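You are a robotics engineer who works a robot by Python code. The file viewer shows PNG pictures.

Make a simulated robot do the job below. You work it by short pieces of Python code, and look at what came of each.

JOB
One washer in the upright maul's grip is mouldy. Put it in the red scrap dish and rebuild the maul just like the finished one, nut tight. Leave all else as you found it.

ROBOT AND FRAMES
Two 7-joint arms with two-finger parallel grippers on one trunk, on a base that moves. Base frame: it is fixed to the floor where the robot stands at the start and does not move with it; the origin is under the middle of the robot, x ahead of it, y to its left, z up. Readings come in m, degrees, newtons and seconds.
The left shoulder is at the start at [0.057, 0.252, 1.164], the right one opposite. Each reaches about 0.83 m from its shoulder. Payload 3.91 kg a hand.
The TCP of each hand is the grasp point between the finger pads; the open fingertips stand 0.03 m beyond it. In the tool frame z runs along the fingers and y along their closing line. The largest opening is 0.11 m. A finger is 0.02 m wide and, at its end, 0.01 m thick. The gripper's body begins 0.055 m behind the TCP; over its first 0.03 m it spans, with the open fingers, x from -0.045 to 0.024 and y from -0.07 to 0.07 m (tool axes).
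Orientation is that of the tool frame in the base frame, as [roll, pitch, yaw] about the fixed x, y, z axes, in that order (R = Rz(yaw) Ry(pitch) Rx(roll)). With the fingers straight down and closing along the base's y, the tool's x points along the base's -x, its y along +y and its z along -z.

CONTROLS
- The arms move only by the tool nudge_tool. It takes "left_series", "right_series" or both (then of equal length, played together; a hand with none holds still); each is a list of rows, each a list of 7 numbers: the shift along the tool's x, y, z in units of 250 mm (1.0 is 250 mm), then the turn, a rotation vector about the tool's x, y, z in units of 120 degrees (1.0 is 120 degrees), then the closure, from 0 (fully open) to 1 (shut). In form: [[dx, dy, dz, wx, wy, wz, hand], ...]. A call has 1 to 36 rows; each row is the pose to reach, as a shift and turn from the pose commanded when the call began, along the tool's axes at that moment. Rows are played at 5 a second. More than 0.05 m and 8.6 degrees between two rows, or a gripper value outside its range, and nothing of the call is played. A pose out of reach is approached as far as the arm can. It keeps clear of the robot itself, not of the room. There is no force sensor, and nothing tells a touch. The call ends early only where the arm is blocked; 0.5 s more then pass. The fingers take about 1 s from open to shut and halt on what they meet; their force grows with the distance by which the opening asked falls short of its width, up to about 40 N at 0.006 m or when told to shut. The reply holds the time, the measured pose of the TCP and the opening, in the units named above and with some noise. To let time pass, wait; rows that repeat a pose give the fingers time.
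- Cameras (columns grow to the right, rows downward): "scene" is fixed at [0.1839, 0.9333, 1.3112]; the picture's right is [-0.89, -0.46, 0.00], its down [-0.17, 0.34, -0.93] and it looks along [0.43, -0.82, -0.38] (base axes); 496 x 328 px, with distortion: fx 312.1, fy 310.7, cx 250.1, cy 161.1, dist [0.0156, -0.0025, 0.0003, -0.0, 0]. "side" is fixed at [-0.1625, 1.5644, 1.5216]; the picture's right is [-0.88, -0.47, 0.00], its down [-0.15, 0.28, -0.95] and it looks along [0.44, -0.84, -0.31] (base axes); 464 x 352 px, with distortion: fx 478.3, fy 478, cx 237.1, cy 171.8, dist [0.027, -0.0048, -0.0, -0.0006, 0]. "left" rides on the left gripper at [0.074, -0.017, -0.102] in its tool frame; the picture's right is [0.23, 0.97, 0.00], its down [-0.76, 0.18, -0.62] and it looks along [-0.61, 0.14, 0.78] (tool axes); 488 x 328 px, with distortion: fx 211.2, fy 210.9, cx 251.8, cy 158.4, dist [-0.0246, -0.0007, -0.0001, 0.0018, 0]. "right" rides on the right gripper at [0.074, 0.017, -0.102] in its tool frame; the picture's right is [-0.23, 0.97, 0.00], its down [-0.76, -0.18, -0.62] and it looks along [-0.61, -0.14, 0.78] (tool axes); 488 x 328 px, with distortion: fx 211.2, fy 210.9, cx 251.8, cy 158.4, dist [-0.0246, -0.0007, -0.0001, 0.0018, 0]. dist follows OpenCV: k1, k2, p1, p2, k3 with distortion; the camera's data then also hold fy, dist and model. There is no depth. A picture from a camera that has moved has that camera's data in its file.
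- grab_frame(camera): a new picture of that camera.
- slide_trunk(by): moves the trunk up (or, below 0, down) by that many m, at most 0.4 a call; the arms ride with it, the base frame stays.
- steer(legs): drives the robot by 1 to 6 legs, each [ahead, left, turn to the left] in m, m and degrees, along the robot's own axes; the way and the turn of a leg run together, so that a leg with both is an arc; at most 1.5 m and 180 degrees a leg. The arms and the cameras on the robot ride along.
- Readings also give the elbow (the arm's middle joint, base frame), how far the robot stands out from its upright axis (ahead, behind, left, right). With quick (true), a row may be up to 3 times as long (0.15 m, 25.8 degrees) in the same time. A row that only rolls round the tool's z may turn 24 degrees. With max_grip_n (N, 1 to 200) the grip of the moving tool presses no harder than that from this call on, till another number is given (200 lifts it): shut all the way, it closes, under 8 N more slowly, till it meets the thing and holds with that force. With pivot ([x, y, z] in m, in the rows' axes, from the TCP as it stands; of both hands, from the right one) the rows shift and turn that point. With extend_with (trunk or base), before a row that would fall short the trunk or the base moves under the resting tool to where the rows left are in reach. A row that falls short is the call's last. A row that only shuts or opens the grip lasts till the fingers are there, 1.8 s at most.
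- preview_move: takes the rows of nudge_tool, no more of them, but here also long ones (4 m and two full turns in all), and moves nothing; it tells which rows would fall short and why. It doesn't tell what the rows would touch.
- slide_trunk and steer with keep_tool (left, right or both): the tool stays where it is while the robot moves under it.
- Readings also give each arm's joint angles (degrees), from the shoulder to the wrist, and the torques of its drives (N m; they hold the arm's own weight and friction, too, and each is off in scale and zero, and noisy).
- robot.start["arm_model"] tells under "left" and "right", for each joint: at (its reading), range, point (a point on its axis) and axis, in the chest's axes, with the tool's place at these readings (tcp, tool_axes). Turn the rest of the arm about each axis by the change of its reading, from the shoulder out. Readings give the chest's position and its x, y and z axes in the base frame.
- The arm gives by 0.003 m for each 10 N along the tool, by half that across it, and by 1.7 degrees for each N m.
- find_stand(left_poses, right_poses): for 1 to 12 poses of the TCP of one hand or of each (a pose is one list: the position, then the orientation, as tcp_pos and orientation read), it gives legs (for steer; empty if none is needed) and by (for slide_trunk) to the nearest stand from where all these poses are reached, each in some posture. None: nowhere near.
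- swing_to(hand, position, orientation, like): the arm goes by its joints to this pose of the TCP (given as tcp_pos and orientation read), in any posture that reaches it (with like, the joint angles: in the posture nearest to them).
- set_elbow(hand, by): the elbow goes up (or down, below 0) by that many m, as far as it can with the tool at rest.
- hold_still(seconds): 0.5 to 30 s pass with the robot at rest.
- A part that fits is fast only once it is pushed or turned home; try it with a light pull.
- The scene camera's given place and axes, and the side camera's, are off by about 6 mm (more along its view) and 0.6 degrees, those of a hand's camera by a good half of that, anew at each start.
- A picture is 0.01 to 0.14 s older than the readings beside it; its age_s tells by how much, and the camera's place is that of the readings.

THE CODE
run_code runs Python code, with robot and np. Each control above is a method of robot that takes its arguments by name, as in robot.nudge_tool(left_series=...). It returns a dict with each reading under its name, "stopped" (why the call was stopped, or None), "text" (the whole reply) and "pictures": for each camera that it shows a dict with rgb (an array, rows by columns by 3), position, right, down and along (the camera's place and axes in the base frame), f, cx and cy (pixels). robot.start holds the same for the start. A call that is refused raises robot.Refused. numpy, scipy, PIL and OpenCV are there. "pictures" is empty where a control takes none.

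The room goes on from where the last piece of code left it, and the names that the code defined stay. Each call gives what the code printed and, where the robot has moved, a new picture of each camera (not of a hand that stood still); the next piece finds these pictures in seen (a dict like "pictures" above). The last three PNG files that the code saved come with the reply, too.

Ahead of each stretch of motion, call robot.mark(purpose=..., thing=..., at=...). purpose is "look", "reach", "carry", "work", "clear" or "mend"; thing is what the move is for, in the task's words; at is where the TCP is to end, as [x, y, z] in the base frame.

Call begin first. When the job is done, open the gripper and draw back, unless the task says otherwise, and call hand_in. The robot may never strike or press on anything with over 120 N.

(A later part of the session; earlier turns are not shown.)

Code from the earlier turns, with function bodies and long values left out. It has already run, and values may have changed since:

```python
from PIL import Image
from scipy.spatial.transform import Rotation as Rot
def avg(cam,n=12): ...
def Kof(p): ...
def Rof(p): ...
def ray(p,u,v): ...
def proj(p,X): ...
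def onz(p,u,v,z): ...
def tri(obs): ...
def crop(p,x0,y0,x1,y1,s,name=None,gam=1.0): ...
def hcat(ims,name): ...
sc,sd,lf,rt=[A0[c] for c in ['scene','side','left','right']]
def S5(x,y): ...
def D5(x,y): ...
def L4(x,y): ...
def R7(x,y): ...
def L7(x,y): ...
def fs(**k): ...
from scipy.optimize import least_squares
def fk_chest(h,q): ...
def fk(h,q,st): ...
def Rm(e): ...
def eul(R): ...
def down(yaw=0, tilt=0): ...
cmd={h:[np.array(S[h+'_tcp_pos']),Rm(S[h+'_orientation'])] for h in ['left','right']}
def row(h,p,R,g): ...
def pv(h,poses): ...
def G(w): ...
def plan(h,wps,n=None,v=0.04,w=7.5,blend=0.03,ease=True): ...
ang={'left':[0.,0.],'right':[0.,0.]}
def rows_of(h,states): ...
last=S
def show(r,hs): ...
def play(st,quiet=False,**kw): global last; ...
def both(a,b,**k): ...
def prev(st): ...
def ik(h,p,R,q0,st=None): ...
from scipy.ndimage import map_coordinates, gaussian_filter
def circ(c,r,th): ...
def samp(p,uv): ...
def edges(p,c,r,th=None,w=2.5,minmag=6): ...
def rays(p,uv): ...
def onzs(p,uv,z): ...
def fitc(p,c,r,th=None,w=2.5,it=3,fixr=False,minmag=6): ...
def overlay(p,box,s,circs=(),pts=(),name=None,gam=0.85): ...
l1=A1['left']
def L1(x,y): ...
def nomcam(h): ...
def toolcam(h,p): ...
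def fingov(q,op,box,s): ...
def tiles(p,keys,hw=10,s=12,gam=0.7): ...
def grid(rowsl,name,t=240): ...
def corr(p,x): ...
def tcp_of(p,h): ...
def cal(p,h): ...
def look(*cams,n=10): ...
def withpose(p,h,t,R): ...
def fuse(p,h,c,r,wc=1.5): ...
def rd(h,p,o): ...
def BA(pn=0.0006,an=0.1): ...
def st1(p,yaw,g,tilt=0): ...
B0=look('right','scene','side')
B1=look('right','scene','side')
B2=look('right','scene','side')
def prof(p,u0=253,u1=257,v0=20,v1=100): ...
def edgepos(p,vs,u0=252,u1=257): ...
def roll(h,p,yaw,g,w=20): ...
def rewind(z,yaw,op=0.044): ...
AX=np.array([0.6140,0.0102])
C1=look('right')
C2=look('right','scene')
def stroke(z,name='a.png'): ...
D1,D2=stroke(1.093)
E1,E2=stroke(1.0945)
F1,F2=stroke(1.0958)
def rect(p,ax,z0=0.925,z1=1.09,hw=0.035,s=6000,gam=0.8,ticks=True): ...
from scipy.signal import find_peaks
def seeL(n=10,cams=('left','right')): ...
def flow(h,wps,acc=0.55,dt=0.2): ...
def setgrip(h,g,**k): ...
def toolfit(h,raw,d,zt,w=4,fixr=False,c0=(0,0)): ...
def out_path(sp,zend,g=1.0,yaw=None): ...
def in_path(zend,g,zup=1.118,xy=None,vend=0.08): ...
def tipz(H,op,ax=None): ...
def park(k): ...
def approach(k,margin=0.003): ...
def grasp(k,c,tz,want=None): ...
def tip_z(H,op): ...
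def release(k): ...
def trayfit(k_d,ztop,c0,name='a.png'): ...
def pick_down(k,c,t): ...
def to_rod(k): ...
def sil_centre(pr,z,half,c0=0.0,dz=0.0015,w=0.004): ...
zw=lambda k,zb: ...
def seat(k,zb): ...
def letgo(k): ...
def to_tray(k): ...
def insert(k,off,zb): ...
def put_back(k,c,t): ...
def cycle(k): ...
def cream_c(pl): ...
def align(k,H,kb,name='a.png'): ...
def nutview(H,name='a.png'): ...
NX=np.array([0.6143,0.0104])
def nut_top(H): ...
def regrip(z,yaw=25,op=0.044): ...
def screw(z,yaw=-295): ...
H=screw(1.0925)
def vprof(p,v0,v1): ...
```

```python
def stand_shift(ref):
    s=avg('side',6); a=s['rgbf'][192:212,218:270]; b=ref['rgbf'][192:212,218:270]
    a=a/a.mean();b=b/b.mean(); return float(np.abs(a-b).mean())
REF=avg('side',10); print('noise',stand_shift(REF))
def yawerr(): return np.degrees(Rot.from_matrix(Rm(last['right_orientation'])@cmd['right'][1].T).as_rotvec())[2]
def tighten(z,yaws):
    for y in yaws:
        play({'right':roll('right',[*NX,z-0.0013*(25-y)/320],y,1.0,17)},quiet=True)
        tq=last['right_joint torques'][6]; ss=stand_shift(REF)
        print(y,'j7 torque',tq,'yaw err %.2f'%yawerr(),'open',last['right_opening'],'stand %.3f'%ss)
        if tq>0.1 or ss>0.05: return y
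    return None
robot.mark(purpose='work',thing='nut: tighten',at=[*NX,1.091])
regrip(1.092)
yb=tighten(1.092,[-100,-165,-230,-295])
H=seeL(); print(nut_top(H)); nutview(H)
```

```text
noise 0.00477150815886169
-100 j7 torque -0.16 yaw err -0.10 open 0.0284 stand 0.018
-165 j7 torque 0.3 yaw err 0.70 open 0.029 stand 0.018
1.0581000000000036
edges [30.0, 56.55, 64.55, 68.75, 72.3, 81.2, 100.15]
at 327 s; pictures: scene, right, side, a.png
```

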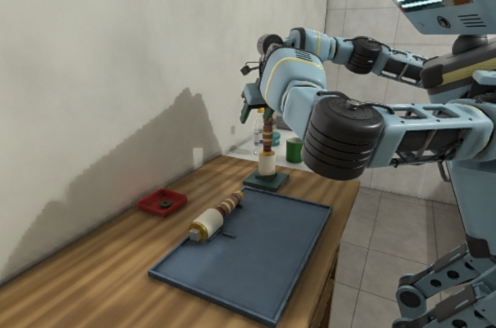

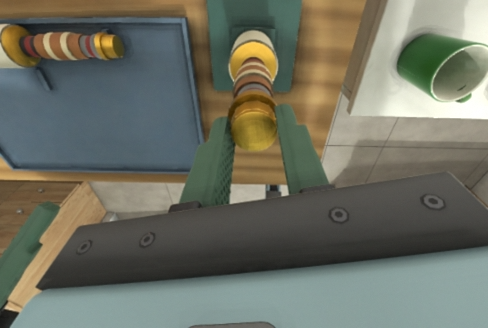

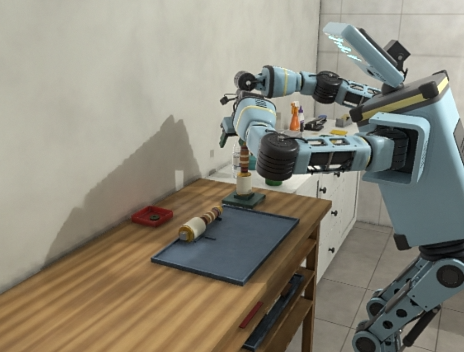

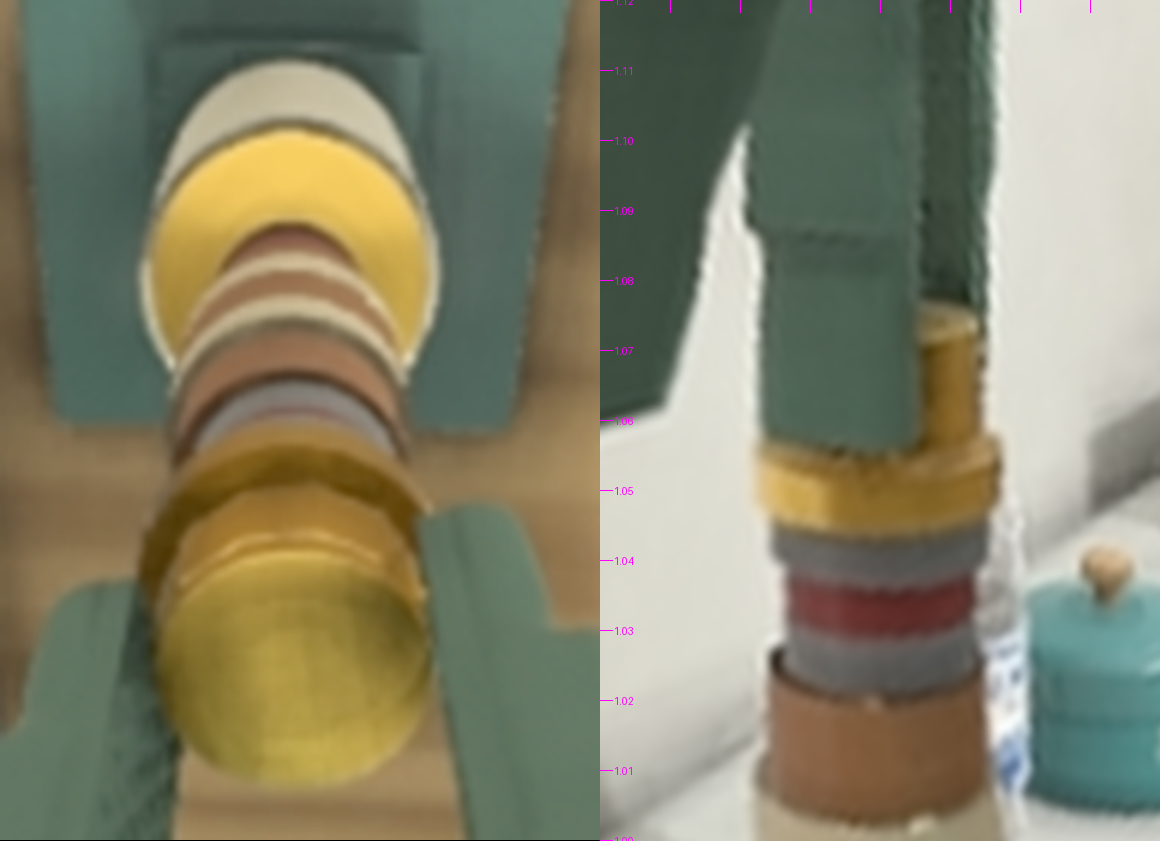

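```python
fr=[H['r']]
def step(y,z=1.0912):
    play({'right':roll('right',[*NX,z],y,1.0,10)},quiet=True)
    tq=last['right_joint torques'][6]; ss=stand_shift(REF); h=seeL(); fr.append(h['r'])
    print(y,'j7 torque',tq,'yaw err %.2f'%yawerr(),'open',last['right_opening'],'stand %.3f'%ss,'z',last['right_tcp_pos'][2]); return h
H=step(-187)
hcat([crop(p,215,20,295,160,8,None,0.8) for p in fr],'a.png')
hcat([crop(p,205,160,285,220,8,None,0.8) for p in [REF,avg('side')]],'b.png')
```

```text
-187 j7 torque -0.18 yaw err 0.20 open 0.0283 stand 0.019 z 1.0902
at 329 s; pictures: scene, right, side, a.png, b.png
```

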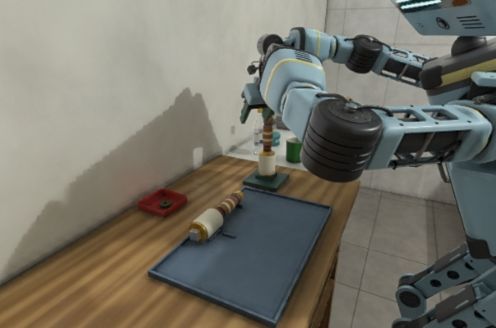

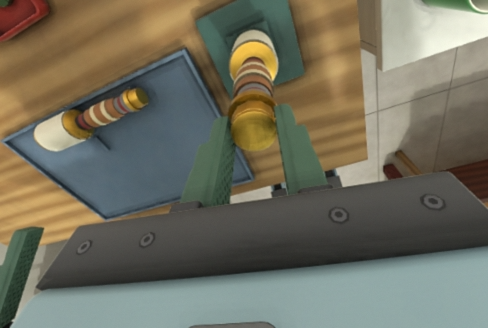

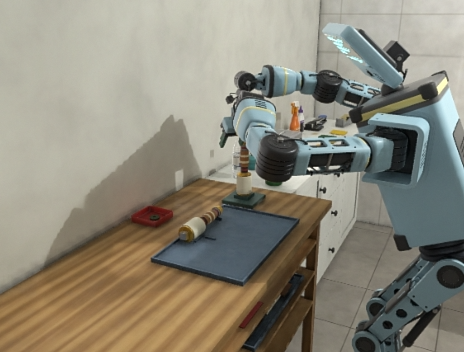

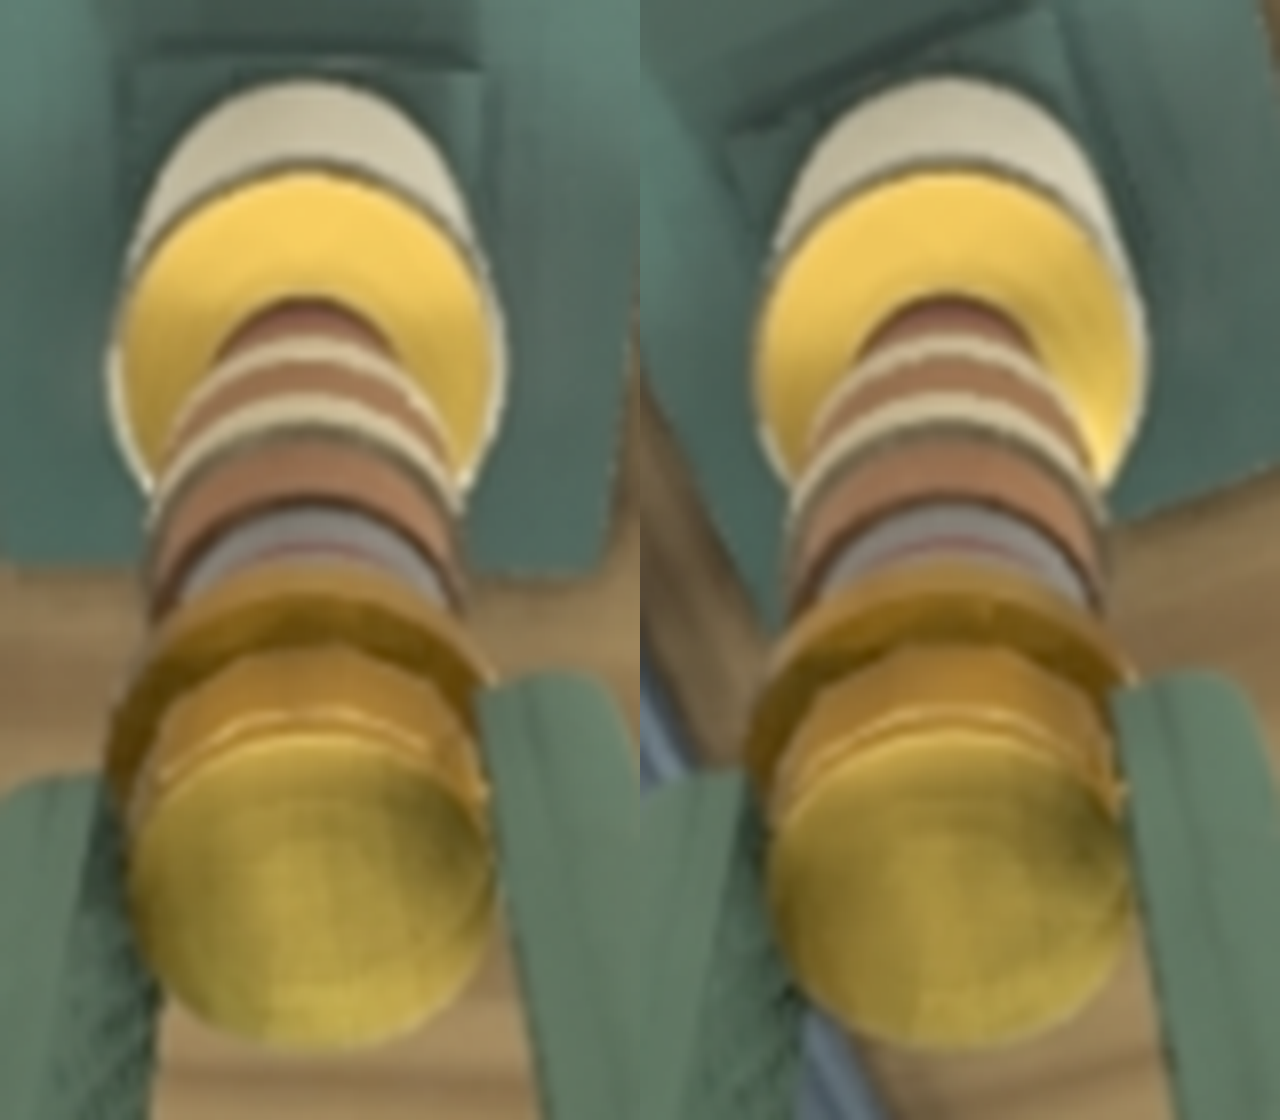

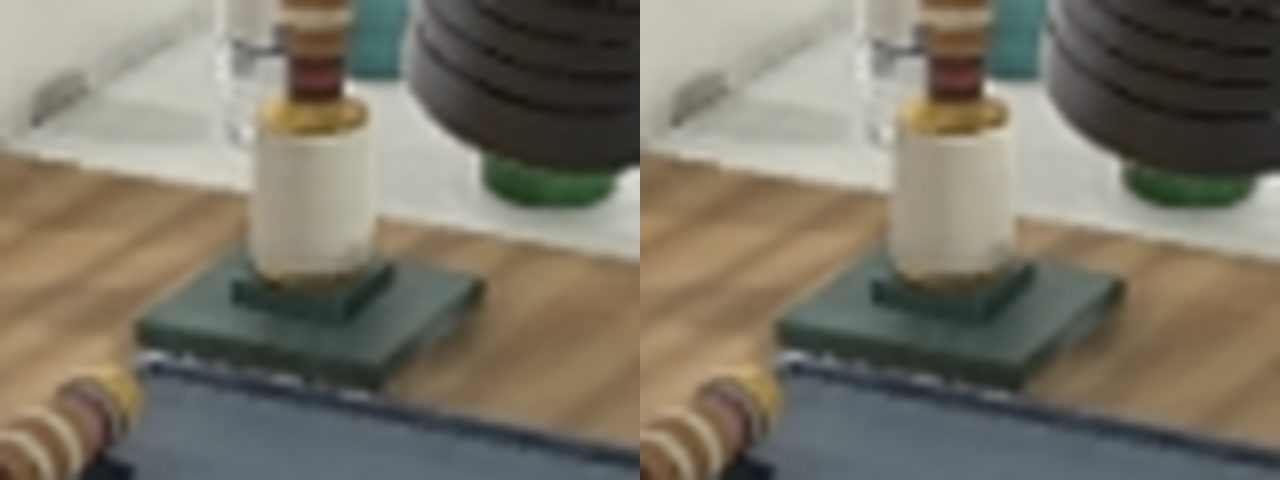

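```python
def unwrap(p,zt,name=None,cx=(0.0005,0)):
    T=cal(toolcam('right',p),'right')
    th=np.radians(np.arange(-75,76,0.25)-13); rr=np.arange(0.0125,0.0175,0.00004)
    TH,RR=np.meshgrid(th,rr); X=np.stack([cx[0]+RR*np.cos(TH),cx[1]+RR*np.sin(TH),np.full(TH.shape,zt)],-1).reshape(-1,3)
    v=samp(T,proj(T,X).reshape(*TH.shape,2)); return th,rr,v
def phase(p,zt=0.0345):
    th,rr,v=unwrap(p,zt); L=v[...,0]; g=gaussian_filter(L,(3,3)); g=g[:-8]-g[8:]; e=rr[4:-4][g.argmax(0)]
    m=abs(np.degrees(th)+13)<55; best=None
    for N in [12]:
        A=np.c_[np.ones(m.sum()),np.cos(th[m]),np.sin(th[m]),np.cos(2*th[m]),np.cos(N*th[m]),np.sin(N*th[m])]
        x=least_squares(lambda x:(A@x-e[m])*1e3,np.linalg.lstsq(A,e[m],rcond=None)[0],loss='soft_l1',f_scale=0.1).x
    return np.degrees(np.arctan2(x[5],x[4]))/12,np.hypot(x[4],x[5])*1e3,Image.fromarray(np.clip(255*(np.clip(v,0,255)/255)**0.8,0,255).astype(np.uint8))
ims=[]
for nm,p,y in [('orig',B0['right'],-290),('B1',B1['right'],-245),('B2',B2['right'],20),('C1',C1['right'],-295),('C2',C2['right'],25),('F2',F2['right'],25),('a',fr[0],-165),('b',fr[1],-187)]:
    ph,am,im=phase(p); ims.append(im); print(nm,'tool phase %.1f amp %.2f world phase %.1f'%(ph%30,am,(y-ph)%30))
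o=Image.new('RGB',(ims[0].width,sum(i.height+4 for i in ims)))
for i,im in enumerate(ims): o.paste(im,(0,i*(im.height+4)))
o.save('a.png')
```

```text
orig tool phase 7.0 amp 0.18 world phase 3.0
B1 tool phase 6.8 amp 0.17 world phase 18.2
B2 tool phase 7.2 amp 0.16 world phase 12.8
C1 tool phase 23.4 amp 0.15 world phase 11.6
C2 tool phase 23.5 amp 0.16 world phase 1.5
F2 tool phase 24.8 amp 0.16 world phase 0.2
a tool phase 20.8 amp 0.20 world phase 24.2
b tool phase 27.1 amp 0.18 world phase 25.9
at 329 s; pictures: a.png
```

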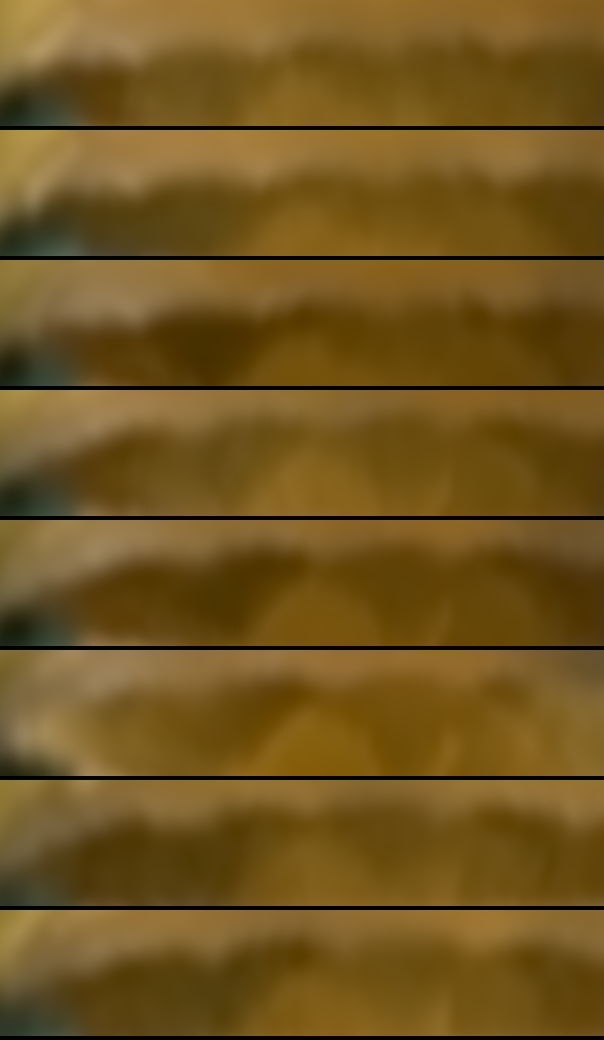

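```python
robot.mark(purpose='work',thing='nut: tighten',at=[*NX,1.0905])
p=np.array([*NX,1.0905])
play({'right':np.array([st1(cmd['right'][0],-187,G(0.037))])},quiet=True,max_grip_n=200)
play({'right':np.array([st1(p,-187,G(0.037)),st1(p,-187,1.0)])},max_grip_n=200); print(last['right_joint torques'])
h=seeL(); fr.append(h['r']); ph=phase(h['r'])[0]; print('world phase',(-187+yawerr()-ph)%30)
for y in [-195,-205]:
    H=step(y,1.0905); ph=phase(H['r'])[0]; print('tool phase',ph%30,'world phase',(y+yawerr()-ph)%30)
nutview(H)
```

```text
right pos [0.6141, 0.0118, 1.0903] err mm [-0.2  1.4 -0.2] rot err [0.1 0.1 0.2] open 0.0281 q [133.1, -8.4, -110.3, 36.3, -60.6, 92.1, 48.8]
t 330.7 stopped None chest [0.0394, -0.0004, 1.169] base [-0.0014, -0.0, 0.1]
[28.59, 3.12, 5.16, -4.24, 0.13, 0.2, -0.23]
world phase 27.57440626167991
-195 j7 torque 0.14 yaw err 0.60 open 0.0279 stand 0.019 z 1.0902
tool phase 20.129608884762547 world phase 25.470390506000285
-205 j7 torque 0.42 yaw err 1.20 open 0.0287 stand 0.019 z 1.0929
tool phase 11.225749503335 world phase 24.974423506481656
edges [29.5, 55.8, 63.65, 68.45, 71.55, 82.35, 98.9]
at 332 s; pictures: scene, right, side, a.png
```

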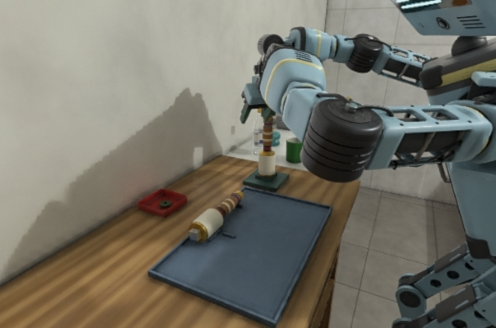

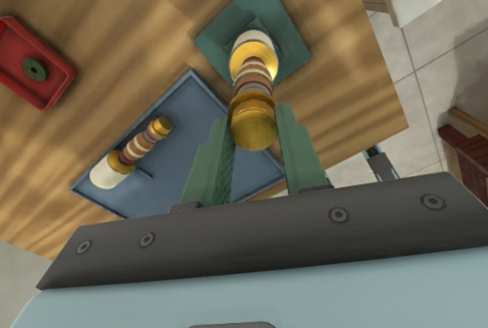

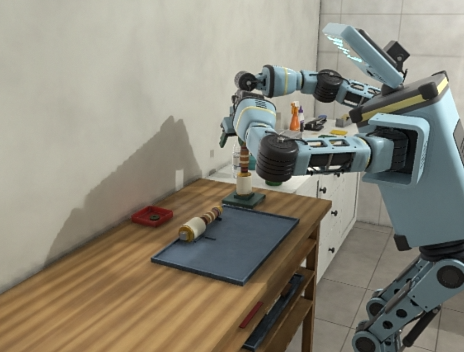

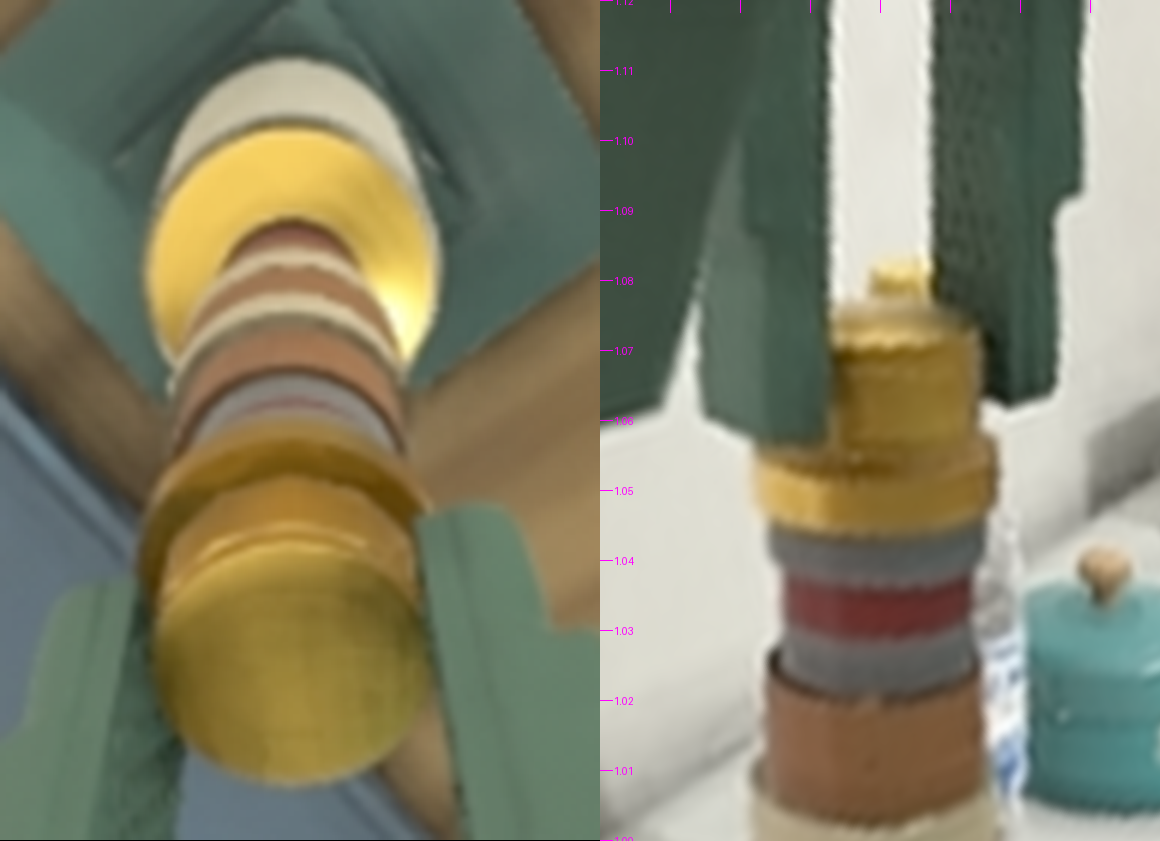

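```python
robot.mark(purpose='clear',thing='nut',at=[0.49,-0.16,1.2])
setgrip('right',G(0.05),quiet=True)
wps=[([*NX,1.135],-205,0,G(0.07),0.1,0.02),([0.49,-0.16,1.2],-140,0,0.0,0.2,0)]
st={'right':flow('right',wps)}
r=prev(st)
if 'every row' in r['text']:
    play(st)
    H=seeL(cams=('left','scene','side'))
    fin=crop(l1,180,112,290,162,9).rotate(-90+7,expand=True,resample=Image.BICUBIC)
    hcat([rect(H['l'],AX,s=6000)[0],fin],'a.png')
    hcat([crop(sc,250,105,290,185,10),crop(H['scene'],250,105,290,185,10),crop(sd,225,128,265,208,10),crop(H['side'],225,128,265,208,10)],'b.png')
    hcat([crop(sc,130,150,370,328,3),crop(H['scene'],130,150,370,328,3)],'c.png')
```

```text
every row is in reach
right pos [0.4896, -0.1608, 1.2005] err mm [-0.4 -0.8  0.5] rot err [-0.1 -0.2 -0.2] open 0.1085 q [150.7, 31.4, -102.1, 89.6, -59.5, 97.8, 17.2]
t 336.1 stopped None chest [0.039, -0.0007, 1.1696] base [-0.0014, -0.0, 0.1]
at 336 s; pictures: scene, right, side, a.png, b.png, c.png
```

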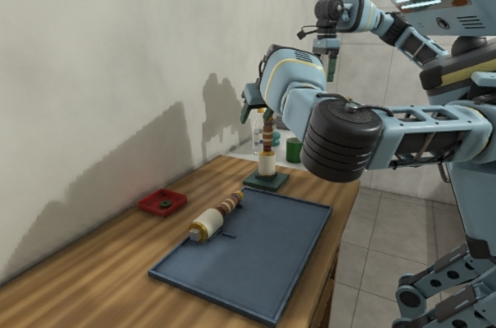

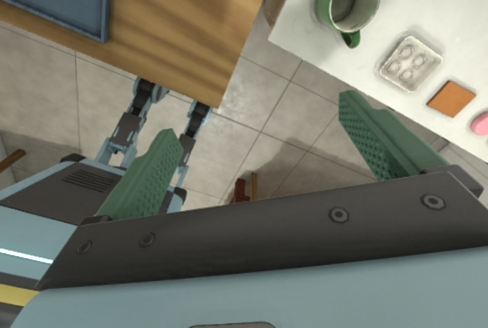

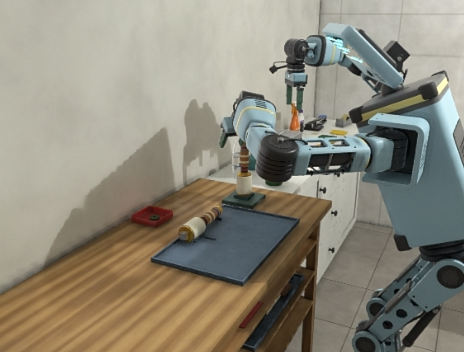

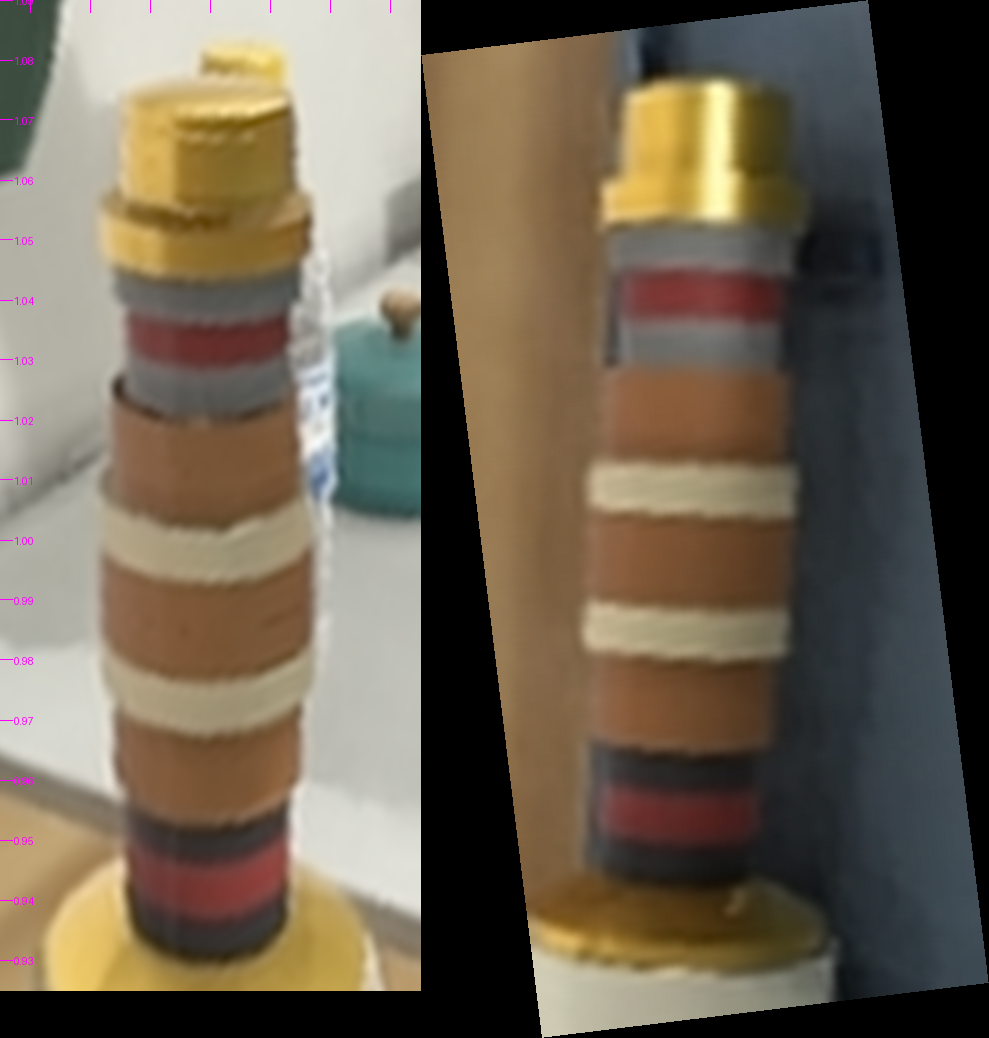

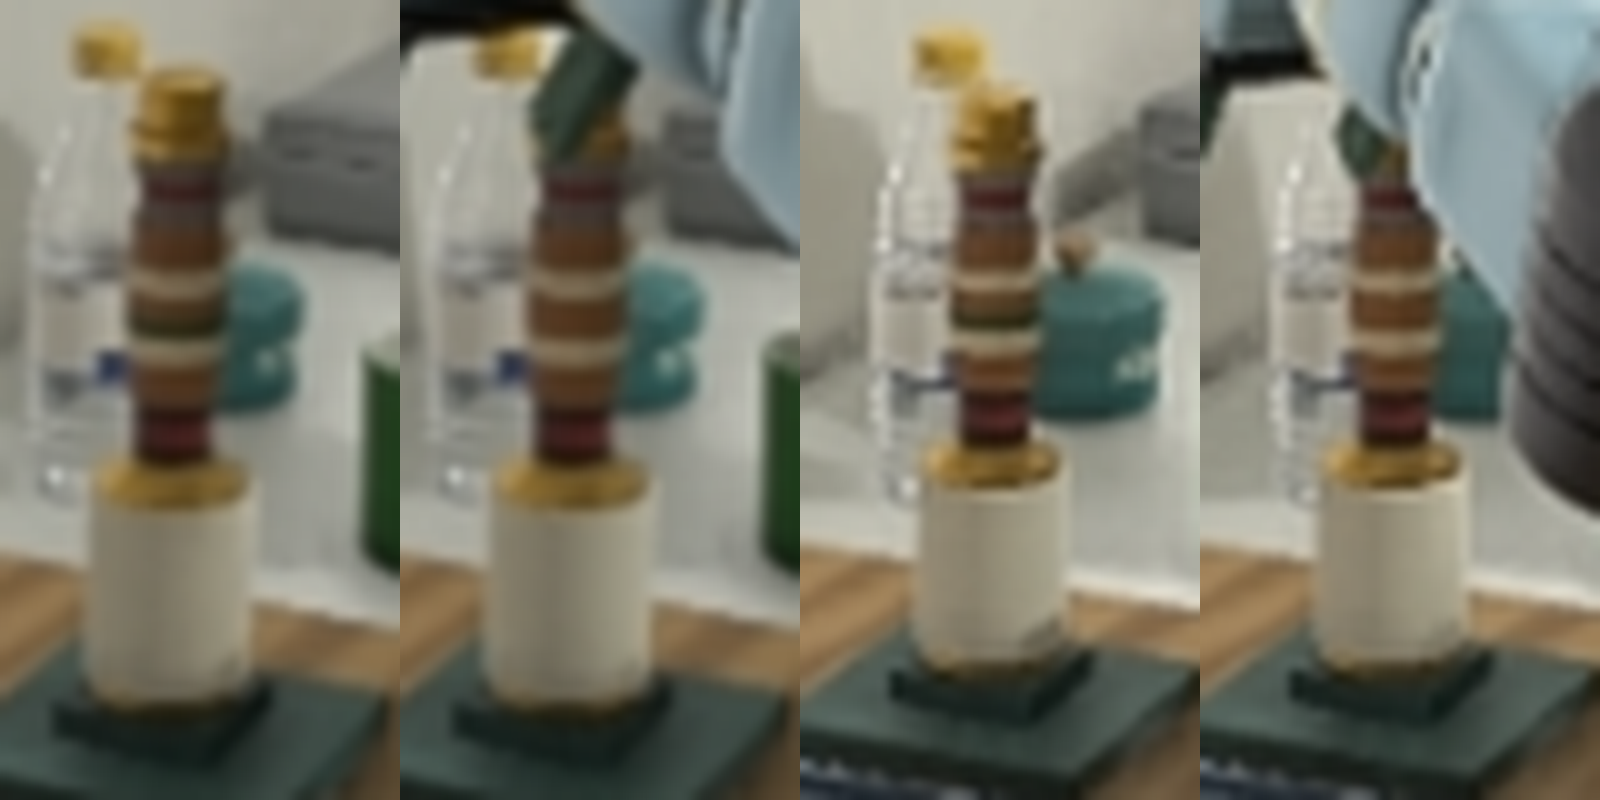

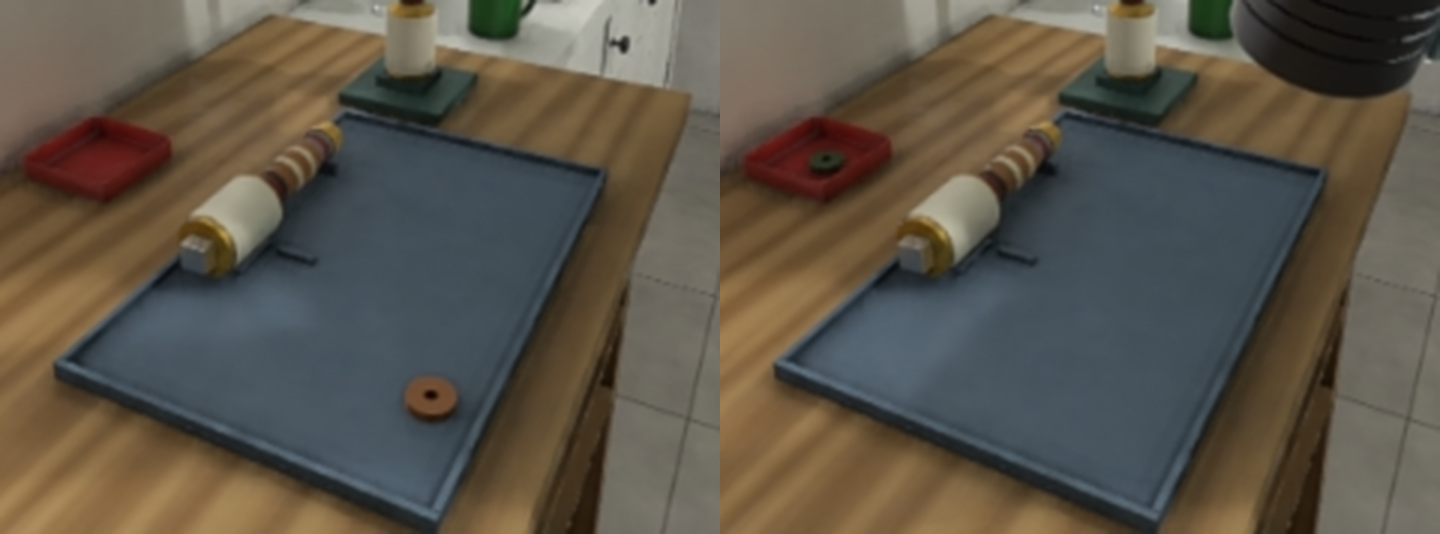

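```python
robot.mark(purpose='clear',thing='maul',at=[0.42,0.22,1.24])
st={'left':flow('left',[([0.42,0.22,1.24],-15,10,0.0,0.18,0)])}
r=prev(st)
if 'every row' in r['text']:
    play(st)
    E={c:avg(c,16) for c in ['scene','side']}
    hcat([crop(sc,255,105,281,135,14),crop(E['scene'],255,105,281,135,14),crop(sd,231,130,257,160,14),crop(E['side'],231,130,257,160,14)],'a.png')
    def shift(a,b,box):
        x0,y0,x1,y1=box; U,V=np.meshgrid(np.arange(x0,x1),np.arange(y0,y1)); A=a['rgbf'][y0:y1,x0:x1]
        def f(x): return (samp(b,np.stack([U+x[0],V+x[1]],-1))*x[2:5]-A).ravel()
        return least_squares(f,[0,0,1,1,1],diff_step=None,loss='soft_l1',f_scale=3).x[:2].round(2)
    print('scene nut',shift(sc,E['scene'],(264,110,273,116)),'grey/red',shift(sc,E['scene'],(264,120,273,127)),'finished butt',shift(sc,E['scene'],(188,224,208,242)),'finished nut',shift(sc,E['scene'],(232,190,245,200)))
    print('side nut',shift(sd,E['side'],(240,135,250,141)),'grey/red',shift(sd,E['side'],(240,144,250,151)),'finished butt',shift(sd,E['side'],(178,225,196,242)))
    hcat([crop(sc,200,60,400,200,4),crop(E['scene'],200,60,400,200,4)],'b.png')
```

```text
every row is in reach
left pos [0.4204, 0.2199, 1.2398] err mm [ 0.4 -0.1 -0.2] rot err [-0.  -0.1 -0. ] open 0.11 q [143.6, 47.6, -78.7, 108.4, 113.1, -107.2, 51.6]
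t 338.2 stopped None chest [0.0388, -0.0008, 1.1733] base [-0.0014, -0.0, 0.1]
scene nut [-0.02  0.04] grey/red [-0.04 -0.01] finished butt [-0.65 -0.13] finished nut [-0.26 -0.03]
side nut [0.02 0.  ] grey/red [-0.04 -0.05] finished butt [-0.42  0.08]
at 338 s; pictures: scene, left, side, a.png, b.png
```

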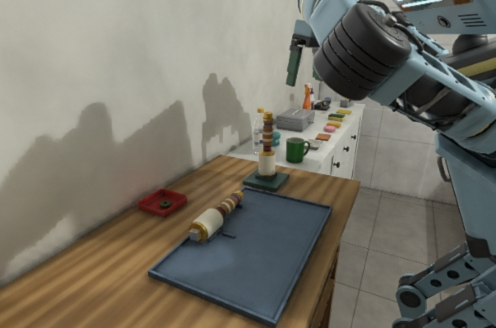

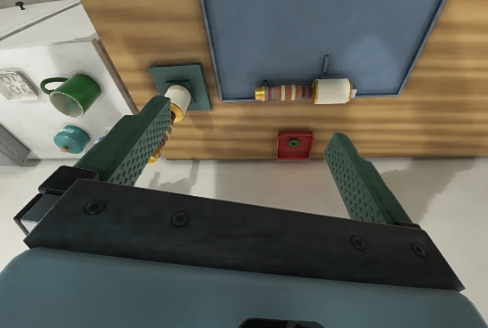

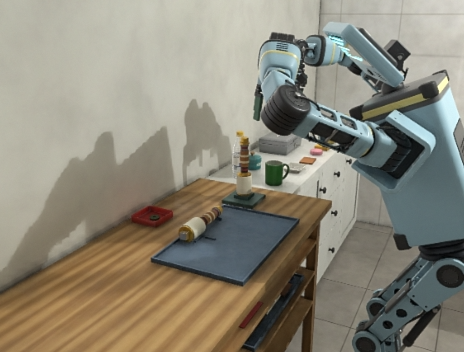

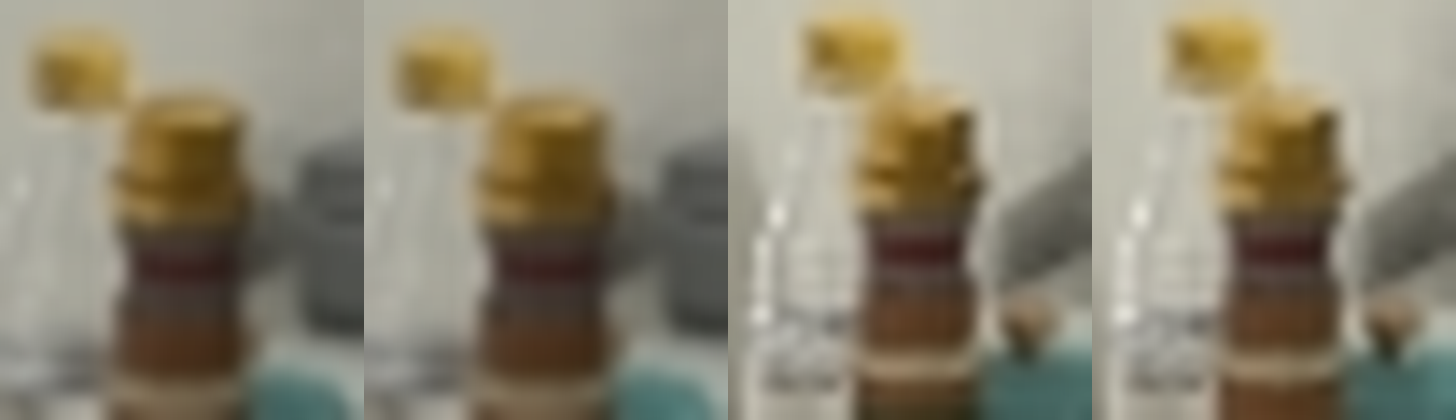

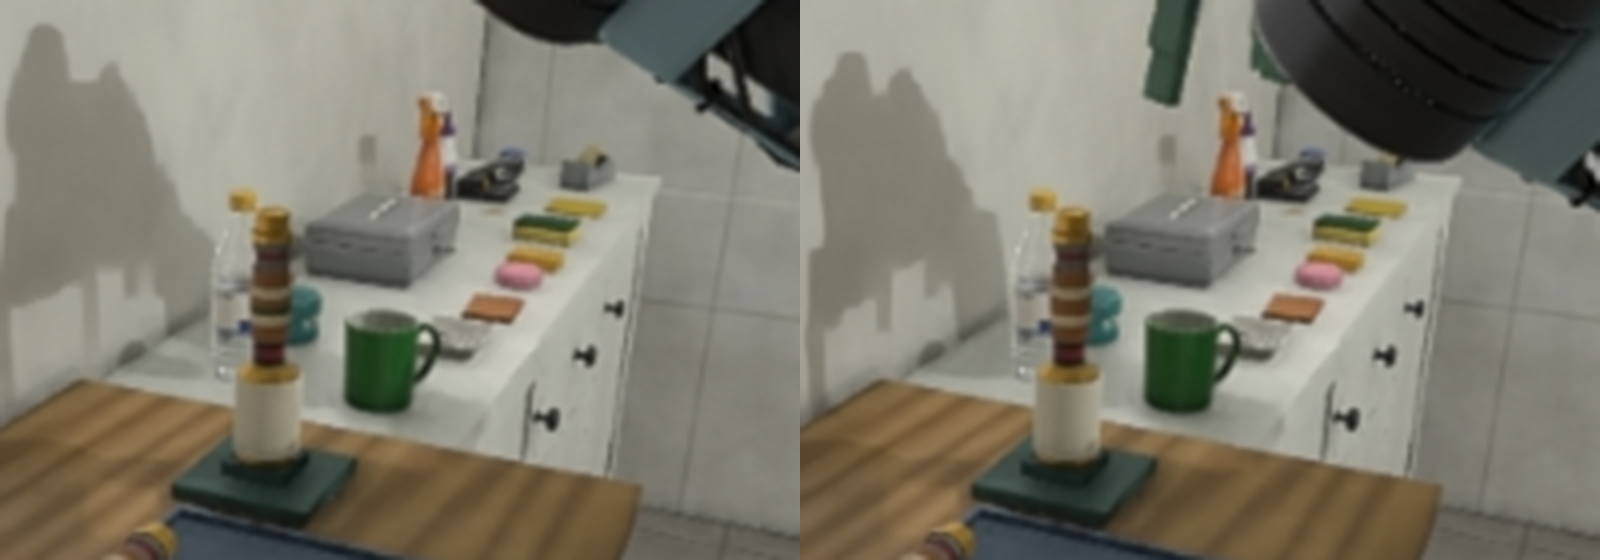

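Request:
hand_in()

```text
Handed in.
```

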